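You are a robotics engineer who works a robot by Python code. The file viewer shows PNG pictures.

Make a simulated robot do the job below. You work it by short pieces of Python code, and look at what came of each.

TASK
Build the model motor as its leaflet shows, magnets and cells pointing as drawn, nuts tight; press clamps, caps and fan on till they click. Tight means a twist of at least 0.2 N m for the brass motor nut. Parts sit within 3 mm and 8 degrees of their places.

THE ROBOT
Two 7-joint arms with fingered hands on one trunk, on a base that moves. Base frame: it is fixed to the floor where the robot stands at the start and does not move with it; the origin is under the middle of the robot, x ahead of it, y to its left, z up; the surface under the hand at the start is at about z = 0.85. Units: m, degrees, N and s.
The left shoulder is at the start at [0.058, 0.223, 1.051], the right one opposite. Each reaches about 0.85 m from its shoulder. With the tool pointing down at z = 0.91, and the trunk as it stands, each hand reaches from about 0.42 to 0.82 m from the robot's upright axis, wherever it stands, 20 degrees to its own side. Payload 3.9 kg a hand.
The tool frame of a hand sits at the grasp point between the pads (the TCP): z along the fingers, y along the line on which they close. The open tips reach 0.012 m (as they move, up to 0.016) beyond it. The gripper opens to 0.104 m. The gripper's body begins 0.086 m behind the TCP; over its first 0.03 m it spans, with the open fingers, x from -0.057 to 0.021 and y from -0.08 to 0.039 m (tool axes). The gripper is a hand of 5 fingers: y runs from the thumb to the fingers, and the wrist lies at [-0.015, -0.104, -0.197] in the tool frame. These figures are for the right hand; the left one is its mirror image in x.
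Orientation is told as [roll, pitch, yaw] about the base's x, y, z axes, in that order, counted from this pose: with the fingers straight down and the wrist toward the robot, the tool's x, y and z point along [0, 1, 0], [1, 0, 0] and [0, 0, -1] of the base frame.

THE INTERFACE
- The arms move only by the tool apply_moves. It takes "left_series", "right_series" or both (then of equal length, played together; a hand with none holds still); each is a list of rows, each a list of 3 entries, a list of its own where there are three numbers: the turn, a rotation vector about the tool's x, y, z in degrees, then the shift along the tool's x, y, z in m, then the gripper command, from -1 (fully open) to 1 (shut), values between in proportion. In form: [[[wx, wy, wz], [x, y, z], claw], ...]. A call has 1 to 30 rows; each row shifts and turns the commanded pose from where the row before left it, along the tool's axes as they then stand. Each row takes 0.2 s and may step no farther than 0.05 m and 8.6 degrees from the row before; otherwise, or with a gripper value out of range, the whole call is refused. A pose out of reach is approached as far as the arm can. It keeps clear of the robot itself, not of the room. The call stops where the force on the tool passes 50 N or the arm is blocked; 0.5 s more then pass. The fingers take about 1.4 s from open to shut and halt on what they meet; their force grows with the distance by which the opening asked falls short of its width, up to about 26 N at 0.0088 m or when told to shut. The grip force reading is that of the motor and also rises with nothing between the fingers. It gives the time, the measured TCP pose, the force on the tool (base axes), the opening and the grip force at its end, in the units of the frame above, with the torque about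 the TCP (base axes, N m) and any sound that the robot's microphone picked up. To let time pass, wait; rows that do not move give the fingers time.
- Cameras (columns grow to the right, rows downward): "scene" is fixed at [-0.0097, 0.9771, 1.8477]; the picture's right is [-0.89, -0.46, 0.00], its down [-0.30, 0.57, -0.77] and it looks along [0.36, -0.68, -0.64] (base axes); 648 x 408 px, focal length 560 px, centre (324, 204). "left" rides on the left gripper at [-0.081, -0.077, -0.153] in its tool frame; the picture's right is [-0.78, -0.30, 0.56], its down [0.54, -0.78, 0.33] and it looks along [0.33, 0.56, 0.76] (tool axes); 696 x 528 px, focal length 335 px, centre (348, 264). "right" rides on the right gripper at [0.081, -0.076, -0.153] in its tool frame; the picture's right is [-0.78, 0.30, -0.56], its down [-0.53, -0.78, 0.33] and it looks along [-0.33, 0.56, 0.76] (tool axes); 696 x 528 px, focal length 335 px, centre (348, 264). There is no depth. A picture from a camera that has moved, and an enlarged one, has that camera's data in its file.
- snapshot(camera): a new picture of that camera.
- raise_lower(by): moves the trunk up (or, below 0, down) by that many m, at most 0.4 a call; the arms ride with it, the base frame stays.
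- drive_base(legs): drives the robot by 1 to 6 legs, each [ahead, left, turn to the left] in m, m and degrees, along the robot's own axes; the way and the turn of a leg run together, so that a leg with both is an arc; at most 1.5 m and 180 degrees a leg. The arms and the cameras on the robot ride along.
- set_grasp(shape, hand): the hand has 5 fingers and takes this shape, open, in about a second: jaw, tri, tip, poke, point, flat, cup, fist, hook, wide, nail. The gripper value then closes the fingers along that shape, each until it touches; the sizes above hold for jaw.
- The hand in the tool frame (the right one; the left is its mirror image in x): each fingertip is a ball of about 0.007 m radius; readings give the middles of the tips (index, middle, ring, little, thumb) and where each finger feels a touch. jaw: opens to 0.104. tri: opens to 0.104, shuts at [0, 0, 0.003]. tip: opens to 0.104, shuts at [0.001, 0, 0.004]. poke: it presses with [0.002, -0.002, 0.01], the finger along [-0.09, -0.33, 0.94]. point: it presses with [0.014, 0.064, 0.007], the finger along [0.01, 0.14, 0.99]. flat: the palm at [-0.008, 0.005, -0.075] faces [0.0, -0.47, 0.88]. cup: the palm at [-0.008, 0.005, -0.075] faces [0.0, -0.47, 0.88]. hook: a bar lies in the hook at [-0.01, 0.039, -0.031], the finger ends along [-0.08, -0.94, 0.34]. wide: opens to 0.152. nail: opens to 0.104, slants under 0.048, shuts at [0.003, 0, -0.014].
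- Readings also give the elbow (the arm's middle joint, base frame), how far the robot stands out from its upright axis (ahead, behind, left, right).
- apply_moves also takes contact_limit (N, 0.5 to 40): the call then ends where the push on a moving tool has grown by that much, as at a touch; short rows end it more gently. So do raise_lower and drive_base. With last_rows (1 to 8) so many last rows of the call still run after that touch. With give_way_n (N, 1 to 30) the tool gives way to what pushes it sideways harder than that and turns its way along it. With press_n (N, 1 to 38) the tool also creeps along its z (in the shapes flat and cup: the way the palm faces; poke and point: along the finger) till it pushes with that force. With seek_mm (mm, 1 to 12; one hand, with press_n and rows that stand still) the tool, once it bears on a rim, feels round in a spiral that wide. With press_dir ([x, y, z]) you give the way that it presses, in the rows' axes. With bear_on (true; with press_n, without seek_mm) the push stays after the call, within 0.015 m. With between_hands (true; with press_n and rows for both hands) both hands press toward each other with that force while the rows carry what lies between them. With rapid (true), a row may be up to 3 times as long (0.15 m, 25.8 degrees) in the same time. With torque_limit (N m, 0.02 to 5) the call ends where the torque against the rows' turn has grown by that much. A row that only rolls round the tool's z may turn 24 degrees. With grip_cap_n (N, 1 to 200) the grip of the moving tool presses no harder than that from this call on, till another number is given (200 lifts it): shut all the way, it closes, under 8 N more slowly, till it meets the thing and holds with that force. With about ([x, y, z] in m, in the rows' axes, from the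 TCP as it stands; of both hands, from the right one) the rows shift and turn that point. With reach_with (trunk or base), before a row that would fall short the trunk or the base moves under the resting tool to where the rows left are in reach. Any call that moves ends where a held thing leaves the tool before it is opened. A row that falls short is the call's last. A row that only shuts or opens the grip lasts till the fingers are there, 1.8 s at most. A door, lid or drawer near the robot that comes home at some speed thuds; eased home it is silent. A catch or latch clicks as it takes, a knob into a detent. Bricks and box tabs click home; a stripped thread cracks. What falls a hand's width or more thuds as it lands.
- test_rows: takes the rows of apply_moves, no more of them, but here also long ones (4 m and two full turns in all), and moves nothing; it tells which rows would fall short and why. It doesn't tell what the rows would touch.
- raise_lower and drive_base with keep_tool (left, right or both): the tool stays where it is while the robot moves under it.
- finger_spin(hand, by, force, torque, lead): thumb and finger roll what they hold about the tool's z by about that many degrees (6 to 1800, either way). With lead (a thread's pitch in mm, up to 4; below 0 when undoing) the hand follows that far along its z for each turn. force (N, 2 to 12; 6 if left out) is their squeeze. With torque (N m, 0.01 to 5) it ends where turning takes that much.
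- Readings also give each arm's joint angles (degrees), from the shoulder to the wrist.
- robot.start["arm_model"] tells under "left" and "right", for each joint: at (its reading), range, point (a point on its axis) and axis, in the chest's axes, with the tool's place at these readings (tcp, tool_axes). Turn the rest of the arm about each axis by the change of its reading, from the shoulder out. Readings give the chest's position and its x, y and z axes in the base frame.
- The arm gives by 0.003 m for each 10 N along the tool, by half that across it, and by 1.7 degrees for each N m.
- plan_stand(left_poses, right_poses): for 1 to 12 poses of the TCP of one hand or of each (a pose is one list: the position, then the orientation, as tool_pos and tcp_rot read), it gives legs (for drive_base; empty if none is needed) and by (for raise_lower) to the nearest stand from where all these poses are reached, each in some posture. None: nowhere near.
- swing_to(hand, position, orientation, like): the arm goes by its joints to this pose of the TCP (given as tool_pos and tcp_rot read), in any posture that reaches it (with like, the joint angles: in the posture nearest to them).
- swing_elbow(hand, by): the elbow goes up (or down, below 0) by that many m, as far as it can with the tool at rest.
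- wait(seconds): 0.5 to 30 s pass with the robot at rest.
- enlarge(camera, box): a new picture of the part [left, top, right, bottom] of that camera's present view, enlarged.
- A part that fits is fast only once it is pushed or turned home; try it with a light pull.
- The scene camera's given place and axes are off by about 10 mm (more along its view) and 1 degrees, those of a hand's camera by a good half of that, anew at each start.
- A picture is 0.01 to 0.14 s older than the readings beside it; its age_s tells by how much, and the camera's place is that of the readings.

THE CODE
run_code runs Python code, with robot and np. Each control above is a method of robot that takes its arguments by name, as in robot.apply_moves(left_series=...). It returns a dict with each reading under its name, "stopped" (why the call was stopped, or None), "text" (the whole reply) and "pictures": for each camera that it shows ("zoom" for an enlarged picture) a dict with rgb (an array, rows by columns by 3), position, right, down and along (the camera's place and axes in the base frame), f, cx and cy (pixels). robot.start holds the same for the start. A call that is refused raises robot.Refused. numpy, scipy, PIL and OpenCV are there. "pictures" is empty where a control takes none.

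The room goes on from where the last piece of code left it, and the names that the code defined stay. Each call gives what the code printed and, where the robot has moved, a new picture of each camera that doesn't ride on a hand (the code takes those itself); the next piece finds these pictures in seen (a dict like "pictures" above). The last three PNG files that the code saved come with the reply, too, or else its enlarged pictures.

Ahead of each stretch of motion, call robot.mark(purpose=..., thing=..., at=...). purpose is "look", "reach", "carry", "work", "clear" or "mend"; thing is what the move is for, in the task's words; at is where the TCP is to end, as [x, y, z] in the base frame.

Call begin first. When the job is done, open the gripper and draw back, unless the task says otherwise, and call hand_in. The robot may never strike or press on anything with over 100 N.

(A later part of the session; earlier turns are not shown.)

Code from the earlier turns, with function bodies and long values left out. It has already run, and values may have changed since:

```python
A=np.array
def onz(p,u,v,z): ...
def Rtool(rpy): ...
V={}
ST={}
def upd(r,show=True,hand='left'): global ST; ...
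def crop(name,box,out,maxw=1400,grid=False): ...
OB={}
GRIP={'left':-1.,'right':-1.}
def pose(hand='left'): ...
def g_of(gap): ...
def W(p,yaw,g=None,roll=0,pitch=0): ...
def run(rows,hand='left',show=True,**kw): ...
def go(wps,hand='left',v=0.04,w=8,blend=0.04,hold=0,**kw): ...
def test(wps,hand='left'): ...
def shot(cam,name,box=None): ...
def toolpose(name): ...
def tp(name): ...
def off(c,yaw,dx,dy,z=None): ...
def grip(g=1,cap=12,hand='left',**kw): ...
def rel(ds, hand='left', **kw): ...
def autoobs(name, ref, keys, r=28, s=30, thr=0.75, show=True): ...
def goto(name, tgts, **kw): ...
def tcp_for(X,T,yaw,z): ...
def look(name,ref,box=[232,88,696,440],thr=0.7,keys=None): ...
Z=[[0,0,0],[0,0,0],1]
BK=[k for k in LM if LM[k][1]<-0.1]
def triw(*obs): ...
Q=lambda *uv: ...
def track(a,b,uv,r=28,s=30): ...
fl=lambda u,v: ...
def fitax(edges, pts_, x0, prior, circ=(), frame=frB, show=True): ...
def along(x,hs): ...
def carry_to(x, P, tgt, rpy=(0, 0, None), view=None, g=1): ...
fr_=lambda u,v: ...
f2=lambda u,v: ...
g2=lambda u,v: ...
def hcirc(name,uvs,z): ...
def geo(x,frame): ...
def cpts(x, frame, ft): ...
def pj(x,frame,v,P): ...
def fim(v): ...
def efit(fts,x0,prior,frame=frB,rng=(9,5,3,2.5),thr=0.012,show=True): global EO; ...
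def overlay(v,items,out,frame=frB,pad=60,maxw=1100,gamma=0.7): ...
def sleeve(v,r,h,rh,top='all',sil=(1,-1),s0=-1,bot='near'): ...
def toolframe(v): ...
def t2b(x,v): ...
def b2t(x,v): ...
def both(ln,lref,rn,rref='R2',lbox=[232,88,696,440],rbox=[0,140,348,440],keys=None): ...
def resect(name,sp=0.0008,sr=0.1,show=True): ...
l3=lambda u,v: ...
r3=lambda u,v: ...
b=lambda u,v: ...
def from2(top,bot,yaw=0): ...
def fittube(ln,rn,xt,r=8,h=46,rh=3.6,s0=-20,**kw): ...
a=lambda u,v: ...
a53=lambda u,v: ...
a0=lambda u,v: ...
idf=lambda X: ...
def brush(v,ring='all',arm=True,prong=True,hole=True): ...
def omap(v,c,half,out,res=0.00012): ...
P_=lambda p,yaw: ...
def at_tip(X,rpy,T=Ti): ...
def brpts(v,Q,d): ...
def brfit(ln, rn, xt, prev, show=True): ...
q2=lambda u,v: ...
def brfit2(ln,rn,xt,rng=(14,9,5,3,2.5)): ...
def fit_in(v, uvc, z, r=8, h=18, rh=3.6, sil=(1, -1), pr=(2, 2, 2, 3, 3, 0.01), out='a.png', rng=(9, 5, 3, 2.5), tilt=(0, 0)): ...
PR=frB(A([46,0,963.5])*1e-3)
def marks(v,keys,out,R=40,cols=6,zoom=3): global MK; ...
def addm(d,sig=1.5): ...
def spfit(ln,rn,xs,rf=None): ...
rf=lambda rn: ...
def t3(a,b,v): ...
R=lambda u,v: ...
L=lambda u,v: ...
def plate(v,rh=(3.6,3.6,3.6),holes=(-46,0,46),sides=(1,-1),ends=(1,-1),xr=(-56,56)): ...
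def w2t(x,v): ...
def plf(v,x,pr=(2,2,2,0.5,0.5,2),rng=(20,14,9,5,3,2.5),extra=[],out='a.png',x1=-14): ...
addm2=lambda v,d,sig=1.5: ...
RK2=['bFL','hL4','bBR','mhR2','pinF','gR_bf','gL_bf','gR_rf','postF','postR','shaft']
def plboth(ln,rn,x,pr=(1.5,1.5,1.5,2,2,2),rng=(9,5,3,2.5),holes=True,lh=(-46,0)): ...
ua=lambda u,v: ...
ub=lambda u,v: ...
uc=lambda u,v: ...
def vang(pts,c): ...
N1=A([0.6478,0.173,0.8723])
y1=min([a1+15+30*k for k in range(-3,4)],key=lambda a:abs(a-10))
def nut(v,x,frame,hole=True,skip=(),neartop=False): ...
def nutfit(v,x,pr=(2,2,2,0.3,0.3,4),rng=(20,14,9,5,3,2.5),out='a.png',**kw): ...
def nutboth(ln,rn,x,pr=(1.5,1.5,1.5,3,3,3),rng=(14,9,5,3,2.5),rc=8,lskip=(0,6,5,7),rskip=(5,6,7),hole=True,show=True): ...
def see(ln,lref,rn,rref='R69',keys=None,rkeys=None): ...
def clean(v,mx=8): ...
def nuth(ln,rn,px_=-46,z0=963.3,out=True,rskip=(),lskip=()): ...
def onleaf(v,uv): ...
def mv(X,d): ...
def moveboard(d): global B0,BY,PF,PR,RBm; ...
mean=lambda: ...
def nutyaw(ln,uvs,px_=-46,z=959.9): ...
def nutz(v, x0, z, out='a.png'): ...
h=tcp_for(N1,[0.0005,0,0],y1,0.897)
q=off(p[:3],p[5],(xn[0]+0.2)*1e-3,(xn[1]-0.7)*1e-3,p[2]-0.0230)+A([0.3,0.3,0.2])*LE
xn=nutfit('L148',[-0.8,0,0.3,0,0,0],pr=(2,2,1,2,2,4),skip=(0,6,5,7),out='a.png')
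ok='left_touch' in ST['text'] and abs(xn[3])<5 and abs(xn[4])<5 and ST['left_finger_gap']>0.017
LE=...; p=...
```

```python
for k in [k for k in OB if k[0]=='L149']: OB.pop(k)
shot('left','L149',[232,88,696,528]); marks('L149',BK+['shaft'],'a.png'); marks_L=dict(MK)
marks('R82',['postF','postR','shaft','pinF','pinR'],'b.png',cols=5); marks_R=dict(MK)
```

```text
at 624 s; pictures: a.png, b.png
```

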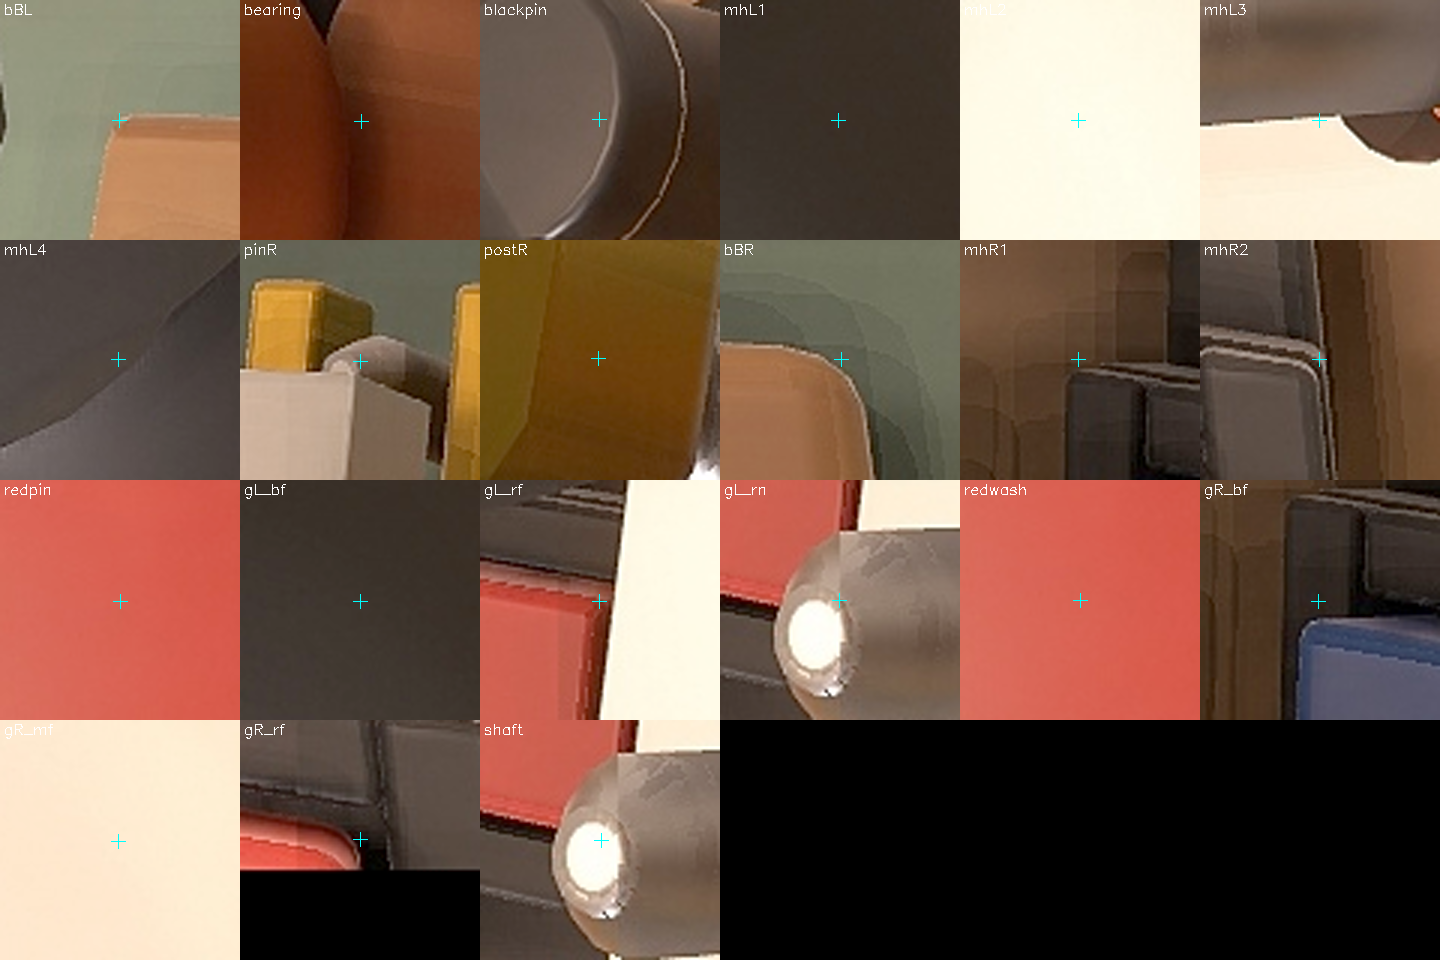

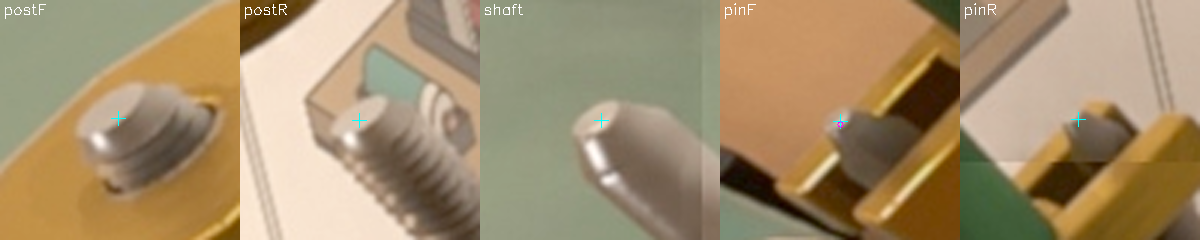

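```python
shot('left','L150',[232,88,696,528])
MK=marks_L
for k in MK: MK[k]=('L150',)+MK[k][1:]
addm({'bBL':(120,119),'pinR':(343,370),'bBR':(836,368),'mhR1':(1074,372),'shaft':(594,857)},sig=1.5); resect('L150')
MK=marks_R; addm({'postF':(113,112),'postR':(360,115),'shaft':(598,119)},sig=0.5); resect('R82')
marks('L150',['postF','pinF','shaft','hR1','hL3','mhR4','mhR3','gR_rn','hR3','pinR','bBL','bBR'],'b.png')
xn=nutfit('L150',xn,pr=(2,2,1,4,4,4),skip=(0,6,5,7)); along(t2b(xn,'L150'),(0,-13))
xb,f=nutboth('L150','R82',t2b(xn,'L150'),rc=7.7); print(b2t(xb,'L150')); overlay('R82',[(xb,f)],'c.png',maxw=800,pad=100)
```

```text
L150 dv [ 0.59 -0.37 -0.15] [0.03 0.06 0.02] {'bBL': 2.6, 'pinR': 3.4, 'bBR': 0.4, 'mhR1': 1.1, 'shaft': 1.0}
R82 dv [ 0.43  0.41 -0.61] [ 0.03 -0.   -0.02] {'bFL': 1.5, 'hL4': 2.9, 'bBR': 0.5, 'mhR2': 1.2, 'pinF': 2.5, 'gR_bf': 1.9, 'gR_rf': 1.2, 'postF': 1.0, 'postR': 0.5, 'shaft': 0.9}
efit [-1.26 -0.85  1.41 -0.15 -0.48 -3.26] sd [0.19 0.2  0.37 0.43 0.59 0.99] [(32, 0.2), (11, 0.2), (14, 0.1), (13, 0.6), (8, 1.3), (11, 0.5), (11, 0.1), (13, 0.5), (10, 0.8)]
a.png origin [1752, 1701] scale 1.528
0 [ 45.45  -1.77 988.5 ]
-13 [ 45.52  -1.79 975.5 ]
efit [ 45.54  -1.17 987.62  -1.38   0.13  26.44] sd [0.04 0.07 0.08 0.32 0.42 0.86] [(41, 0.2), (10, 0.3), (11, 0.1), (12, 0.4), (2, 1.8), (11, 0.2), (11, 0.1), (14, 0.4), (8, 1.6), (26, 0.2), (1, 0.4), (5, 1.0), (7, 0.4), (1, 0.5), (1, 1.5), (12, 0.2), (8, 0.3), (8, 0.7), (12, 0.1), (12, 0.2)]
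0 [ 45.54  -1.17 987.62]
-13 [ 45.66  -1.47 974.62]
[-0.8798 -0.3703  0.5282 -1.3388 -0.1115 -3.1438]
c.png origin [605, 1259] scale 2.2346
at 624 s; pictures: b.png, a.png, c.png
```

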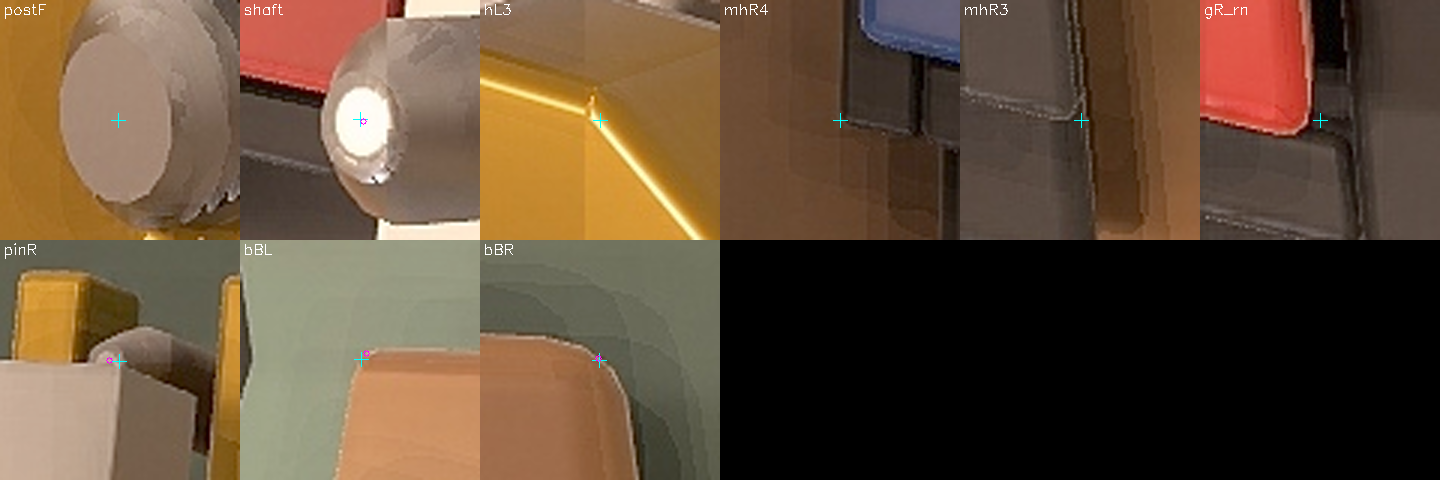

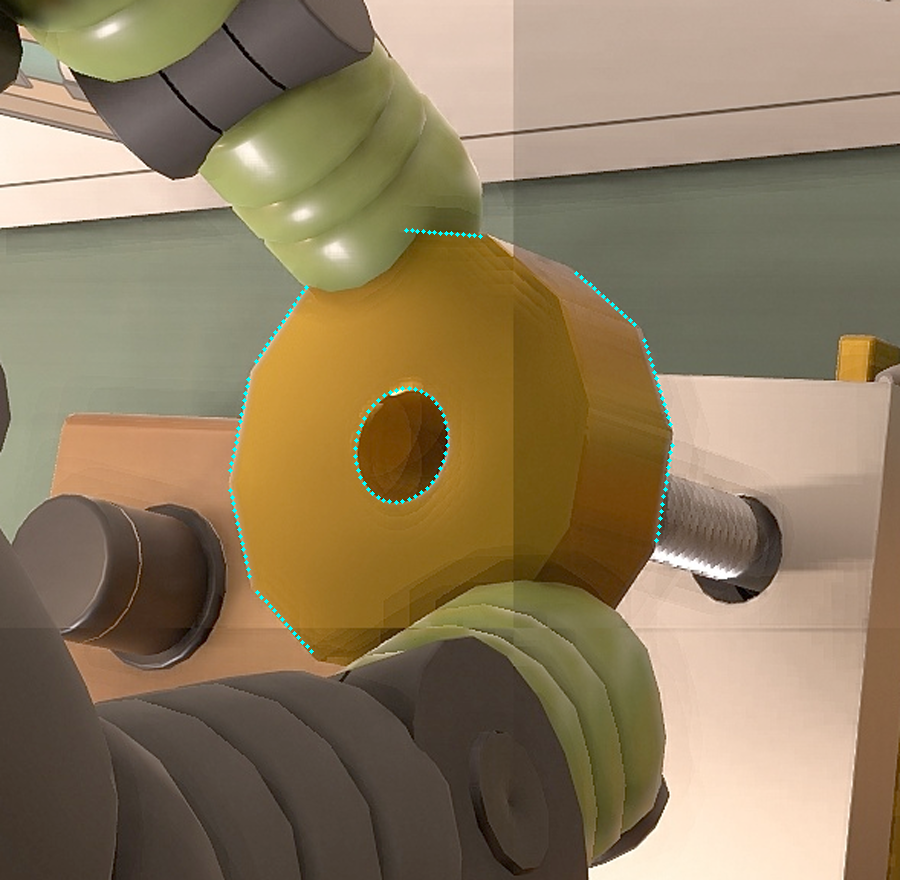

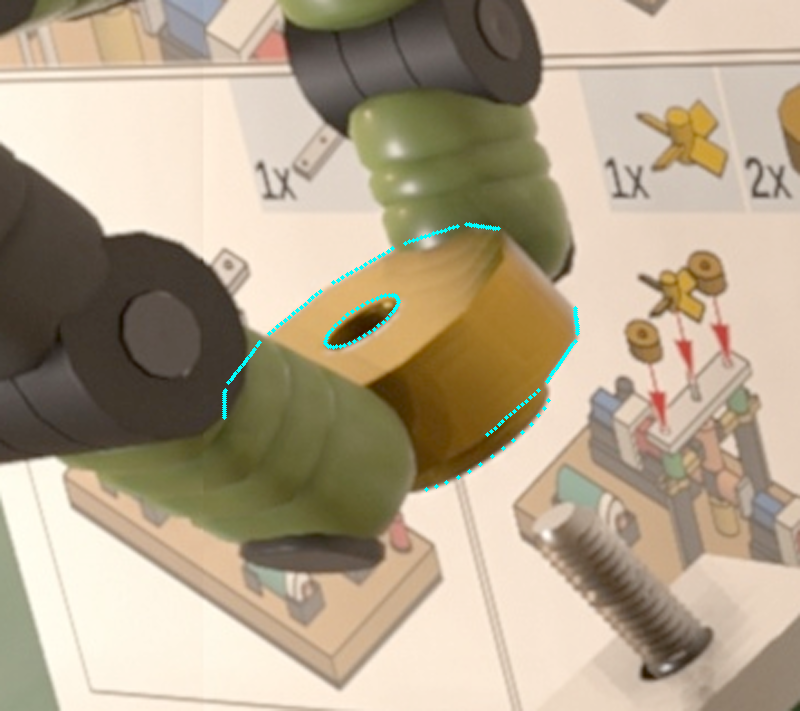

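```python
addm({'postF':(116,118),'mhR4':(843,118),'mhR3':(1078,116)},sig=1.5); resect('L150')
xb,f=nutboth('L150','R82',xb,rc=7.7,rng=(6,4,3,2.5))
w=carry_to(xb,[0,0,-13],[46,0,965.6],rpy=(xb[3]*0.4,xb[4]*0.4,None),view='L150'); w[:3]=list(A(w[:3])+0.25*LE*[1,1,0])
go([w],v=0.003,contact_limit=3,grip_cap_n=8); print(np.round(w,4))
xs=b2t(xb,'L150')
KR=['bBL','bBR','mhR1','shaft','postF','mhR4','mhR3']
def see(ln,lref,rn,rref='R82',keys=KR,rkeys=RK2[:8]+['postF','shaft']):
    look(ln,lref,box=[232,176,696,528],keys=keys); clean(ln); shot('right',rn,[0,140,348,440]); autoobs(rn,rref,rkeys,r=40,s=45,thr=0.7,show=False); resect(rn)
see('L151','L150','R83')
xb,f=nutboth('L151','R83',t2b(xs,'L151'),rc=7.7,rng=(6,4,3,2.5)); print(b2t(xb,'L151'))
overlay('R83',[(xb,f)],'a.png',maxw=800,pad=100); overlay('L151',[(xb,f)],'b.png',maxw=800,pad=150)
```

```text
L150 dv [ 0.55 -0.46 -0.12] [0.04 0.06 0.02] {'bBL': 2.4, 'pinR': 3.3, 'bBR': 0.2, 'mhR1': 1.6, 'shaft': 1.4, 'postF': 0.9, 'mhR4': 1.1, 'mhR3': 1.0}
efit [ 45.53  -1.17 987.61  -1.49   0.19  26.56] sd [0.04 0.07 0.07 0.3  0.38 0.85] [(35, 0.2), (14, 0.1), (9, 0.2), (13, 0.6), (0, None), (10, 0.0), (11, 0.0), (14, 0.4), (8, 1.6), (23, 0.2), (0, None), (8, 0.7), (14, 0.2), (2, 0.6), (1, 1.6), (12, 0.3), (13, 0.3), (10, 0.7), (10, 0.2), (12, 0.2)]
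0 [ 45.53  -1.17 987.61]
-13 [ 45.64  -1.5  974.62]
t=625.8 stop=None pos=[0.5741, -0.3431, 0.9792] rot=[0.9, -0.3, 19.8] F=[0.5, 0.3, -1.3] T=[0.03, 0.0, 0.02] gap=0.0198 grip=7.5 q=[115.9, -3.8, -92.5, 62.0, 68.9, -95.8, 89.0]
   > left_touch: [[-0.0011, 0.0131, 0.0046], -, -, -, [-0.0008, -0.0134, 0.003]]
   > left joints allow a turn about the tool's z of: [130.0, -30.0]
[ 0.572  -0.3443  0.9791  0.7858 -0.1642 19.5966  1.    ]
L151 dv [-0.3   0.14  0.27] [ 0.04  0.03 -0.02] {'bBR': 1.0, 'mhR1': 0.5, 'mhR4': 1.2, 'mhR3': 1.4}
tool [ 48.19   2.06 977.47] [ 0.88 -0.23 19.75]
L151 tool [ 48.19   2.06 977.47] [ 0.88 -0.23 19.75]
R83 dv [ 0.02  0.42 -0.41] [ 0.03 -0.   -0.03] {'bFL': 1.4, 'hL4': 2.8, 'bBR': 0.1, 'mhR2': 1.6, 'pinF': 2.3, 'gR_bf': 1.8, 'gR_rf': 1.5, 'postF': 1.4, 'shaft': 0.6}
efit [ 48.07   0.9  977.44  -0.14  -2.07  27.61] sd [0.05 0.1  0.1  0.37 0.52 1.1 ] [(37, 0.4), (12, 0.4), (11, 1.1), (12, 0.2), (2, 3.0), (12, 0.4), (5, 0.4), (8, 0.5), (8, 1.0), (21, 0.2), (1, 0.5), (0, None), (2, 1.9), (0, None), (0, None), (12, 0.4), (9, 0.2), (11, 0.1), (9, 0.2), (10, 0.4)]
0 [ 48.07   0.9  977.44]
-13 [ 48.5    1.09 964.45]
[-0.68   -0.95   -0.0103 -1.0238 -1.8781 -2.1871]
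a.png origin [647, 1287] scale 2.2599
b.png origin [1762, 1699] scale 1.3652
at 626 s; pictures: scene, a.png, b.png
```

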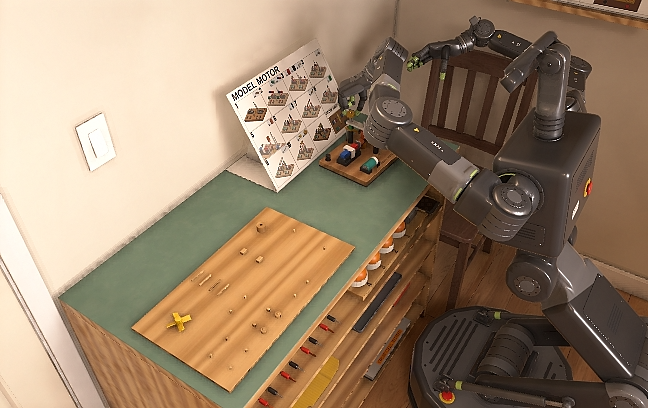

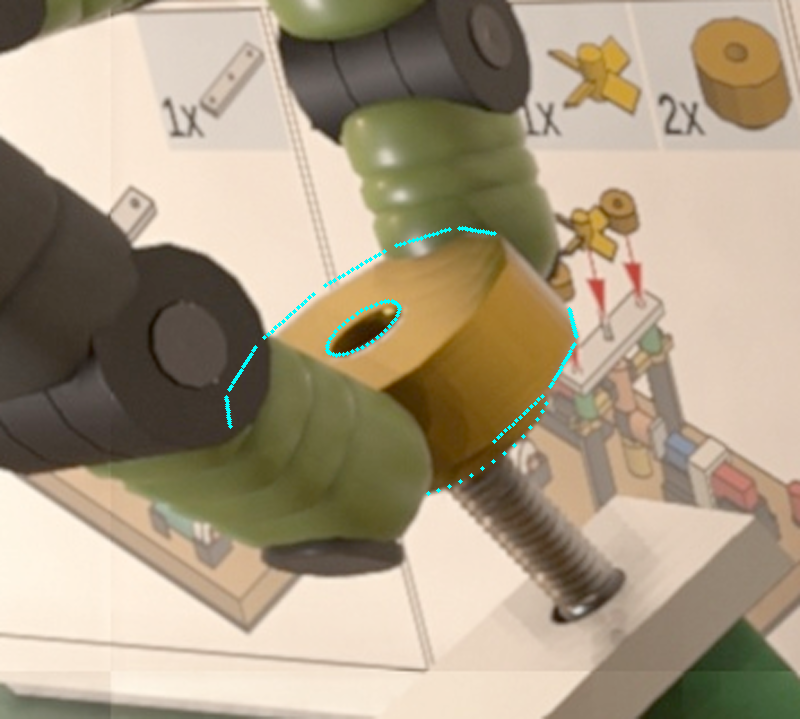

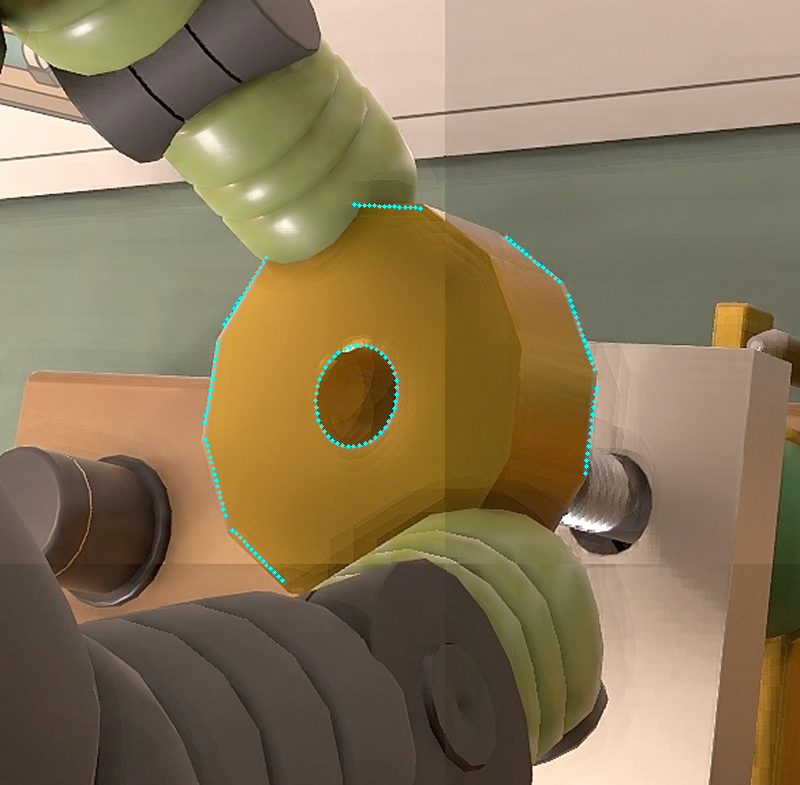

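```python
rel([(-2.2,-0.9,0.2)],v=0.001,contact_limit=3,grip_cap_n=8)
xs=b2t(xb,'L151'); xs[3:5]=[-1.0,-0.8]
see('L152','L151','R84')
xb,f=nutboth('L152','R84',t2b(xs,'L152'),rc=7.7,pr=(1.5,1.5,1.5,1,1,3),rng=(9,6,4,3,2.5)); print(b2t(xb,'L152'))
overlay('R84',[(xb,f)],'a.png',maxw=800,pad=100); overlay('L152',[(xb,f)],'b.png',maxw=800,pad=150)
```

```text
t=626.9 stop=None pos=[0.5724, -0.3417, 0.9781] rot=[0.8, -0.3, 19.7] F=[-0.3, 0.0, -0.5] T=[0.02, -0.01, -0.02] gap=0.0194 grip=7.7 q=[115.9, -3.7, -92.5, 62.5, 68.9, -96.0, 89.3]
   > left_touch: [[-0.0019, 0.0128, 0.0038], -, -, -, [-0.0013, -0.0132, 0.0028]]
   > left joints allow a turn about the tool's z of: [130.0, -30.0]
L152 dv [-0.3   0.27  0.45] [ 0.05  0.03 -0.03] {'bBR': 0.9, 'mhR1': 0.8, 'mhR4': 0.7, 'mhR3': 1.2}
tool [ 46.65   1.8  977.67] [ 0.83 -0.23 19.75]
L152 tool [ 46.65   1.8  977.67] [ 0.83 -0.23 19.75]
R84 dv [ 0.34  0.39 -0.44] [ 0.03  0.   -0.03] {'bFL': 1.2, 'hL4': 2.9, 'bBR': 0.4, 'mhR2': 1.6, 'pinF': 2.5, 'gR_bf': 1.5, 'gR_rf': 1.3, 'postF': 0.9, 'shaft': 0.3}
efit [ 46.46   1.08 977.57  -0.52  -1.12  27.84] sd [0.05 0.09 0.1  0.36 0.48 0.94] [(38, 0.4), (9, 1.8), (12, 0.2), (0, None), (2, 0.5), (10, 0.1), (14, 0.1), (13, 0.2), (13, 1.1), (23, 0.4), (0, None), (0, None), (6, 1.4), (0, None), (0, None), (11, 0.3), (13, 0.3), (7, 0.6), (4, 1.0), (8, 0.3)]
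0 [ 46.46   1.08 977.57]
-13 [ 46.74   1.09 964.57]
[-0.5278 -0.5278 -0.0908 -1.3523 -0.9253 -1.96  ]
a.png origin [641, 1294] scale 2.2535
b.png origin [1759, 1700] scale 1.3652
at 627 s; pictures: scene, a.png, b.png
```

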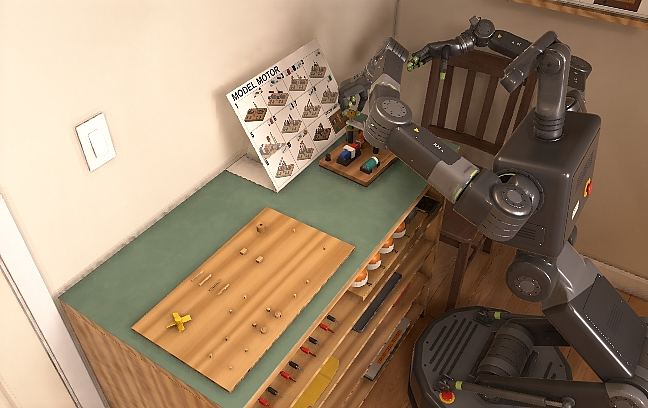

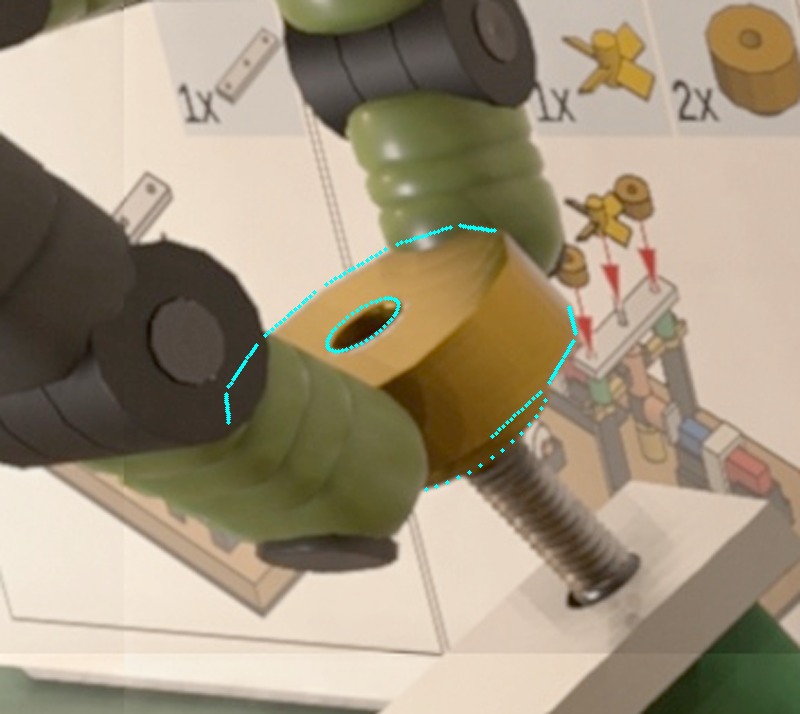

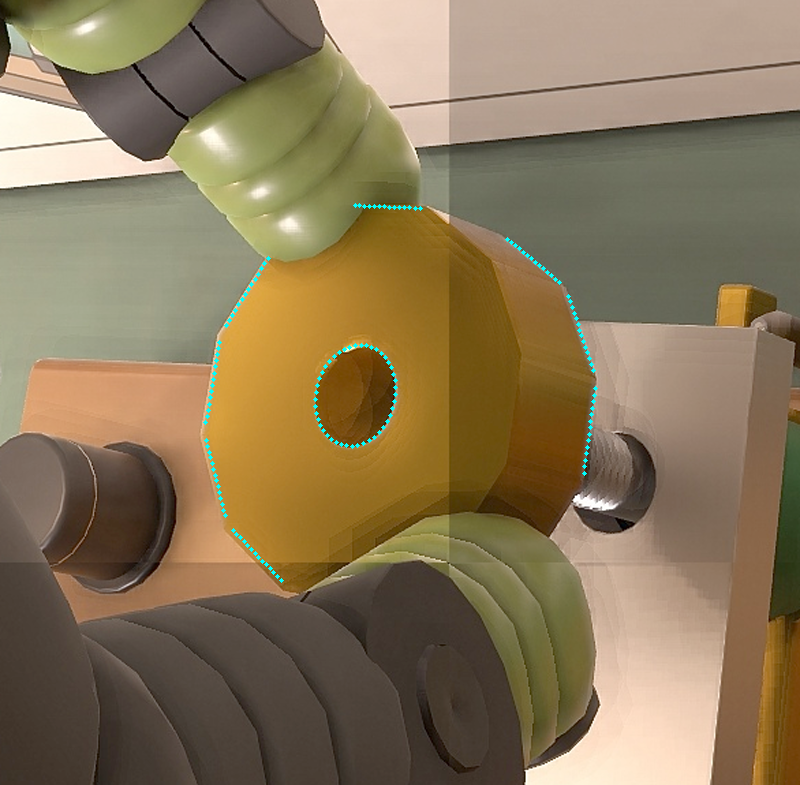

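```python
rel([(-0.6,-0.8,-0.3),(-0.6,-0.8,-12.0)],v=0.0013,blend=0.0003,contact_limit=3.5,grip_cap_n=8)
xs=b2t(xb,'L152')
see('L153','L152','R85')
xb,f=nutboth('L153','R85',t2b(xs,'L153'),rc=7.7,pr=(1.5,1.5,1.5,2,2,3),rng=(14,9,6,4,3,2.5)); print(b2t(xb,'L153'))
overlay('R85',[(xb,f)],'a.png',maxw=800,pad=100); overlay('L153',[(xb,f)],'b.png',maxw=800,pad=150)
```

```text
t=629.6 stop=None pos=[0.5703, -0.3427, 0.9656] rot=[0.9, -0.3, 19.7] F=[0.6, -0.7, -1.2] T=[0.01, -0.03, 0.01] gap=0.0195 grip=8.2 q=[114.6, -3.5, -92.8, 63.6, 68.1, -95.6, 90.5]
   > left_touch: [[-0.0012, 0.0135, 0.0045], -, -, -, [0.0002, -0.0121, 0.0032]]
   > left joints allow a turn about the tool's z of: [130.0, -30.0]
L153 dv [0.06 0.62 0.46] [ 0.04  0.   -0.08] {'bBR': 0.4, 'mhR1': 0.6, 'mhR4': 1.1, 'mhR3': 1.3}
tool [ 45.85   0.49 964.72] [ 0.9  -0.26 19.75]
L153 tool [ 45.85   0.49 964.72] [ 0.9  -0.26 19.75]
R85 dv [ 0.3   0.31 -0.55] [ 0.02 -0.   -0.04] {'bFL': 1.2, 'hL4': 3.0, 'bBR': 0.0, 'mhR2': 1.4, 'pinF': 2.3, 'gR_bf': 1.5, 'gR_rf': 1.7, 'postF': 1.3, 'shaft': 0.5}
efit [ 46.04  -0.08 964.32   0.23  -1.89  26.86] sd [0.05 0.1  0.11 0.42 0.55 0.99] [(40, 0.5), (11, 1.7), (12, 0.2), (0, None), (2, 0.5), (12, 0.2), (12, 0.2), (13, 0.2), (7, 1.4), (23, 0.6), (1, 1.0), (1, 2.0), (5, 1.8), (0, None), (0, None), (11, 0.3), (12, 0.3), (4, 0.7), (11, 0.5), (9, 0.2)]
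0 [ 46.04  -0.08 964.32]
-13 [ 46.4    0.16 951.33]
[-0.1138 -0.5993 -0.3941 -0.6829 -1.6704 -2.9284]
a.png origin [689, 1344] scale 2.2727
b.png origin [1760, 1696] scale 1.3675
at 630 s; pictures: scene, a.png, b.png
```

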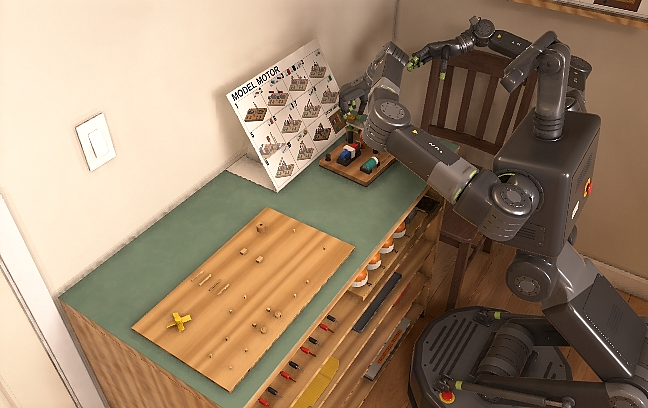

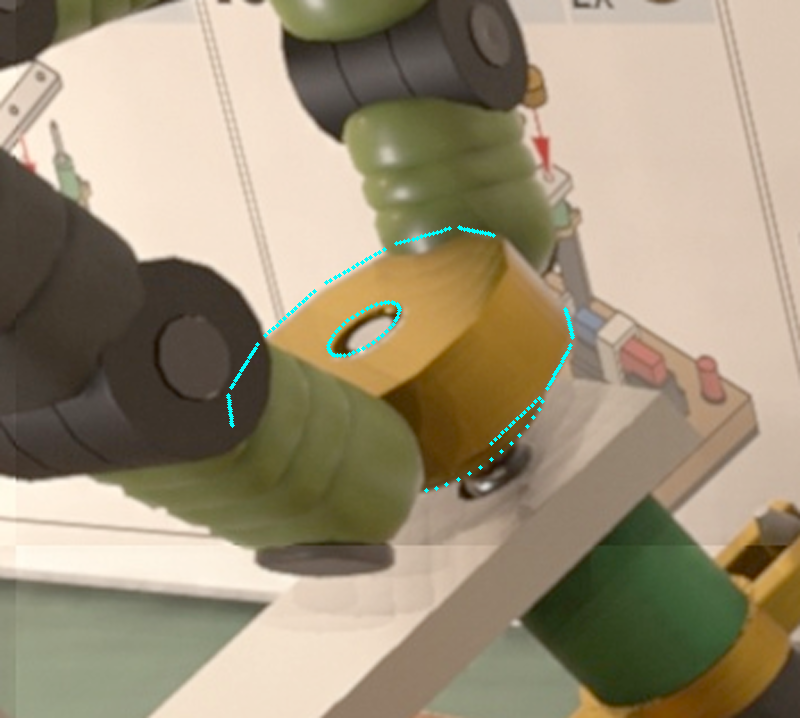

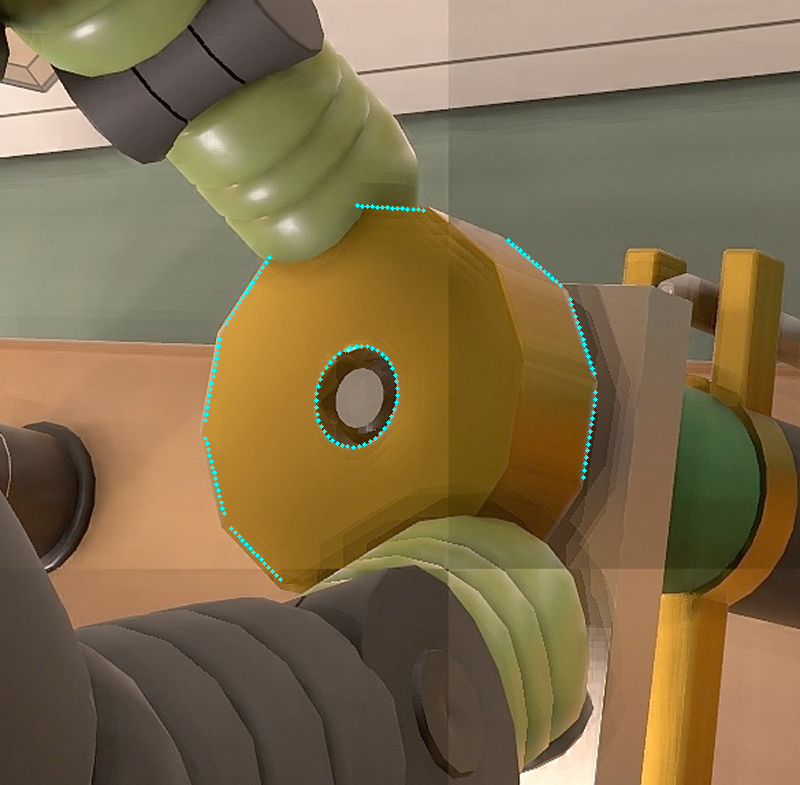

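```python
robot.mark(purpose='work',thing='brass motor nut',at=[0.5705,-0.3428,0.961])
run([Z]*4,press_n=2.5,grip_cap_n=8); mean()
r=robot.finger_spin(hand='left',by=960,force=6,lead=1.35); upd(r); print(ST['left_fingertips']); GRIP['left']=g_of(ST['left_finger_gap'])
see('L154','L153','R86')
x=nuth('L154','R86',px_=46,z0=960.8)
```

```text
t=630.6 stop=None pos=[0.5711, -0.3428, 0.9639] rot=[0.7, -0.3, 19.7] F=[-0.4, -2.1, 3.2] T=[0.0, 0.0, 0.03] gap=0.0193 grip=8.1 q=[114.4, -3.4, -92.9, 63.7, 67.9, -95.4, 90.6]
   > left_touch: [[-0.0015, 0.0133, 0.0049], -, -, -, [0.0007, -0.0124, 0.0026]]
   > left joints allow a turn about the tool's z of: [130.0, -30.0]
['left_mean force: [0.78, -1.15, 1.26]'] [[-0.0005, 0.0172, 0.0043], [0.0084, -0.0018, -0.0578], [0.0256, -0.0043, -0.0657], [0.0358, -0.0044, -0.0712], [-0.0013, -0.0184, 0.0031]]
t=682.2 stop=None pos=[0.571, -0.3436, 0.9588] rot=[0.8, -0.3, 19.7] F=[-0.4, 0.4, 0.1] T=[0.01, 0.03, -0.01] gap=0.0291 grip=0.1 q=[114.0, -3.2, -93.0, 64.2, 67.6, -95.3, 91.0]
   > fingers rolled: 958.0
   > strokes: 26
[[-0.0009, 0.0225, 0.0041], [0.0073, -0.0031, -0.0502], [0.025, -0.0052, -0.0594], [0.0368, -0.0063, -0.0646], [-0.0014, -0.0223, 0.0029]]
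L154 dv [-0.64  0.45  0.64] [ 0.06  0.04 -0.  ] {'bBR': 1.0, 'mhR1': 0.5, 'mhR4': 1.2, 'mhR3': 1.6}
tool [ 45.67   1.52 959.03] [ 0.88 -0.22 19.76]
L154 tool [ 45.67   1.52 959.03] [ 0.88 -0.22 19.76]
R86 dv [ 0.36  0.51 -0.54] [ 0.03  0.01 -0.03] {'bFL': 1.4, 'hL4': 3.0, 'bBR': 0.5, 'mhR2': 1.3, 'pinF': 2.6, 'gR_bf': 1.7, 'gR_rf': 1.9, 'postF': 0.8, 'shaft': 0.2}
nut [ 46.39   0.17 961.02   0.42  -0.61  11.61] 204
a.png origin [702, 1355] scale 2.2727
b.png origin [1783, 1713] scale 1.4733
at 682 s; pictures: scene, a.png, b.png
```

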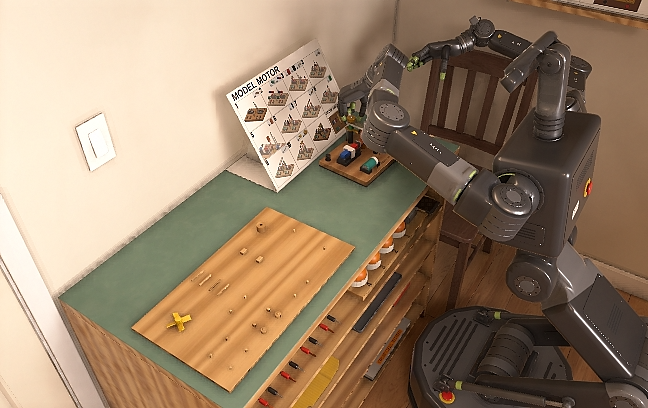

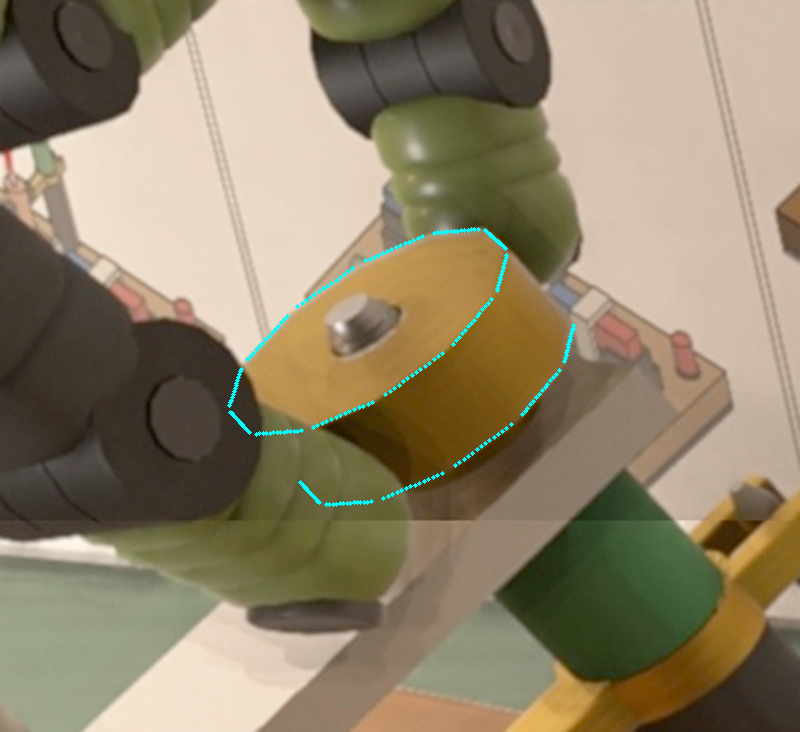

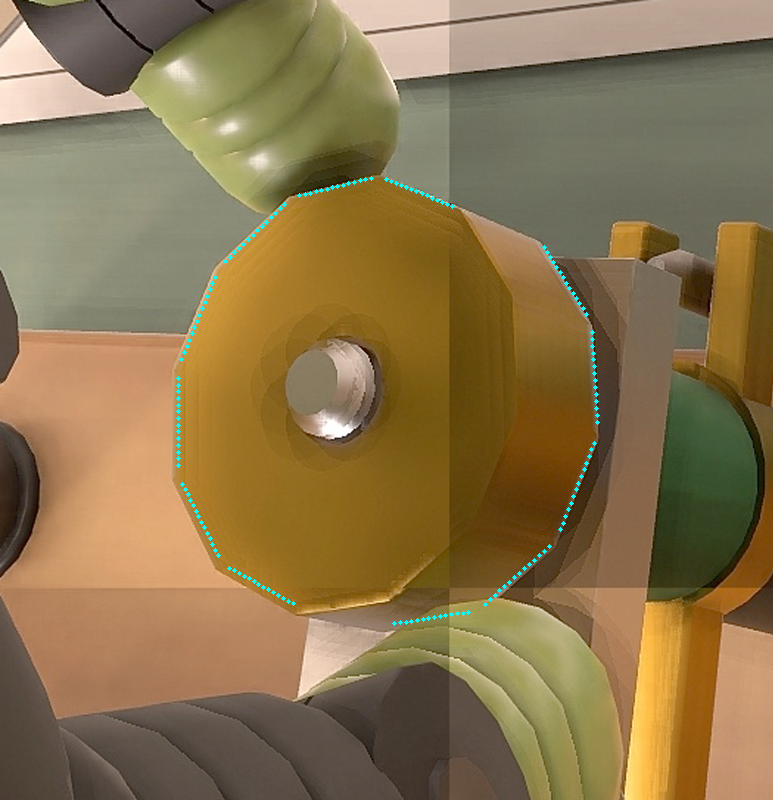

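```python
r=robot.finger_spin(hand='left',by=190,force=7); upd(r); print(ST['left_fingertips']); GRIP['left']=g_of(ST['left_finger_gap'])
see('L155','L154','R87')
x=nuth('L155','R87',px_=46,z0=960.4)
```

```text
t=698.9 stop=None pos=[0.571, -0.3435, 0.9588] rot=[0.8, -0.3, 19.7] F=[-0.1, -0.2, 0.4] T=[0.01, -0.04, 0.0] gap=0.0313 grip=0.0 q=[114.0, -3.2, -93.0, 64.2, 67.6, -95.3, 91.0]
   > fingers rolled: 190.0
   > strokes: 7
[[-0.0005, 0.0219, 0.0045], [0.008, -0.0041, -0.05], [0.0255, -0.007, -0.058], [0.0358, -0.0065, -0.0645], [0.0, -0.0237, 0.0025]]
L155 dv [-0.64  0.5   0.67] [ 0.06  0.04 -0.  ] {'bBR': 1.0, 'mhR1': 0.5, 'mhR4': 1.2, 'mhR3': 1.5}
tool [ 45.73   1.61 959.07] [ 0.88 -0.22 19.77]
L155 tool [ 45.73   1.61 959.07] [ 0.88 -0.22 19.77]
R87 dv [ 0.34  0.4  -0.52] [ 0.02 -0.01 -0.03] {'bFL': 1.3, 'hL4': 3.0, 'bBR': 0.3, 'mhR2': 1.3, 'pinF': 2.4, 'gR_bf': 1.6, 'gR_rf': 1.7, 'postF': 1.0, 'shaft': 0.3}
nut [ 46.24  -0.05 960.65   0.5   -0.63   7.93] 223
a.png origin [702, 1358] scale 2.2727
b.png origin [1787, 1717] scale 1.4787
at 699 s; pictures: scene, a.png, b.png
```

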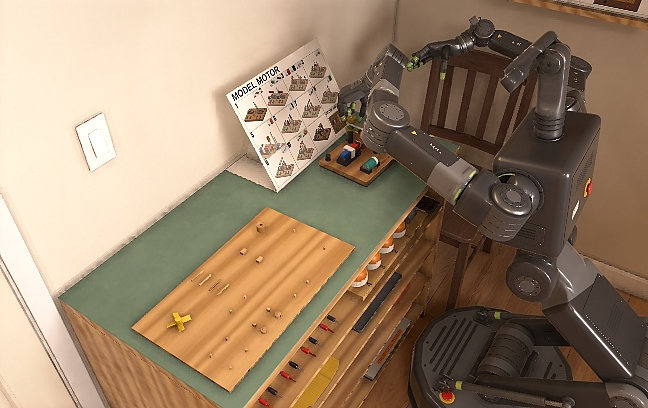

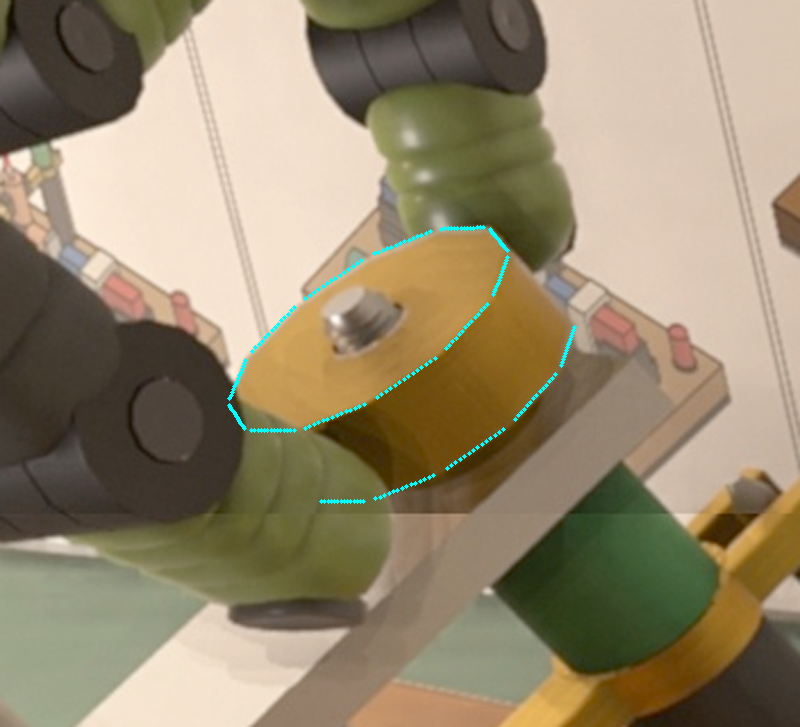

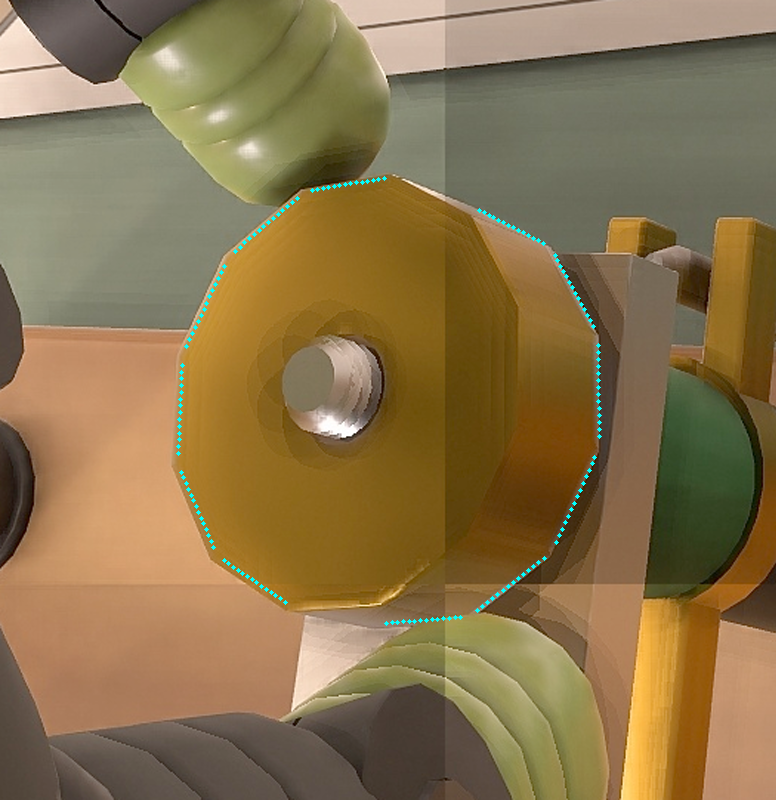

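```python
t=tp('L155'); c=tcp_for(PR,[0.0003,0.0003,0],33,0.982)
robot.mark(purpose='reach',thing='brass motor nut',at=[float(c[0]),float(c[1]),0.960])
goto('L155',[W(t[:3]+[0,0,0.012],20,g_of(0.036)),W(c,33,g_of(0.045))],v=0.012,blend=0.004,contact_limit=3)
upd(robot.set_grasp(shape='tri',hand='left')); GRIP['left']=-1
grip(g_of(0.037),26); print(ST['left_fingertips'])
shot('left','L156',[232,176,696,528])
def postfit(v,px_,uv):
    # the post's tip at its known height gives the nut's axis in the hand's frame
    X=onz(V[v],*uv,0.9635); p,R=toolpose(v); Rz=R@Rtool([0,0,0]).T; return Rz.T@(X-p)*1e3
marks('L156',KR+['postR','pinR'],'b.png')
xn=nutz('L156',b2t(A([46,0,960.6,0,0,7.9]),'L156'),960.6-pose()[2]*1e3+0.4)
```

```text
t=700.4 stop=None pos=[0.5708, -0.3437, 0.9832] rot=[0.0, 0.2, 32.8] F=[0.0, 0.1, 1.3] T=[-0.01, -0.02, 0.03] gap=0.044 grip=0.0 q=[115.6, -8.6, -91.6, 54.5, 68.9, -102.7, 97.2]
   > left joints allow a turn about the tool's z of: [140.0, -20.0]
t=701.3 stop=None pos=[0.5697, -0.3447, 0.9822] rot=[0.0, 0.2, 32.7] F=[-0.7, -0.4, -0.8] T=[-0.01, -0.01, 0.0] gap=0.0937 grip=0.1 q=[115.6, -8.8, -91.6, 54.4, 68.8, -102.6, 97.1]
t=703.3 stop=None pos=[0.5697, -0.3447, 0.9823] rot=[0.0, 0.2, 32.7] F=[-0.1, -0.8, -0.6] T=[-0.03, 0.02, -0.02] gap=0.0377 grip=0.1 q=[115.6, -8.8, -91.6, 54.4, 68.8, -102.6, 97.2]
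   > left joints allow a turn about the tool's z of: [140.0, -20.0]
[[-0.0083, 0.0245, 0.0041], [0.0092, 0.025, 0.0036], [0.025, -0.0073, -0.0549], [0.0369, -0.0081, -0.0613], [-0.0004, -0.0264, 0.0019]]
efit [  2.63   0.41 -22.73   0.12  -0.24 -34.73] sd [0.14 0.16 0.34 0.29 0.28 0.87] [(1, 1.9), (2, 1.3), (12, 0.1), (7, 0.4), (12, 0.2), (10, 2.2), (9, 0.1), (13, 1.0), (14, 0.1), (12, 0.3), (14, 0.1), (8, 0.5)]
a.png origin [1879, 1729] scale 1.5762
at known height [ 2.  -0.3] -21.299999999999933
at 703 s; pictures: scene, b.png, a.png
```

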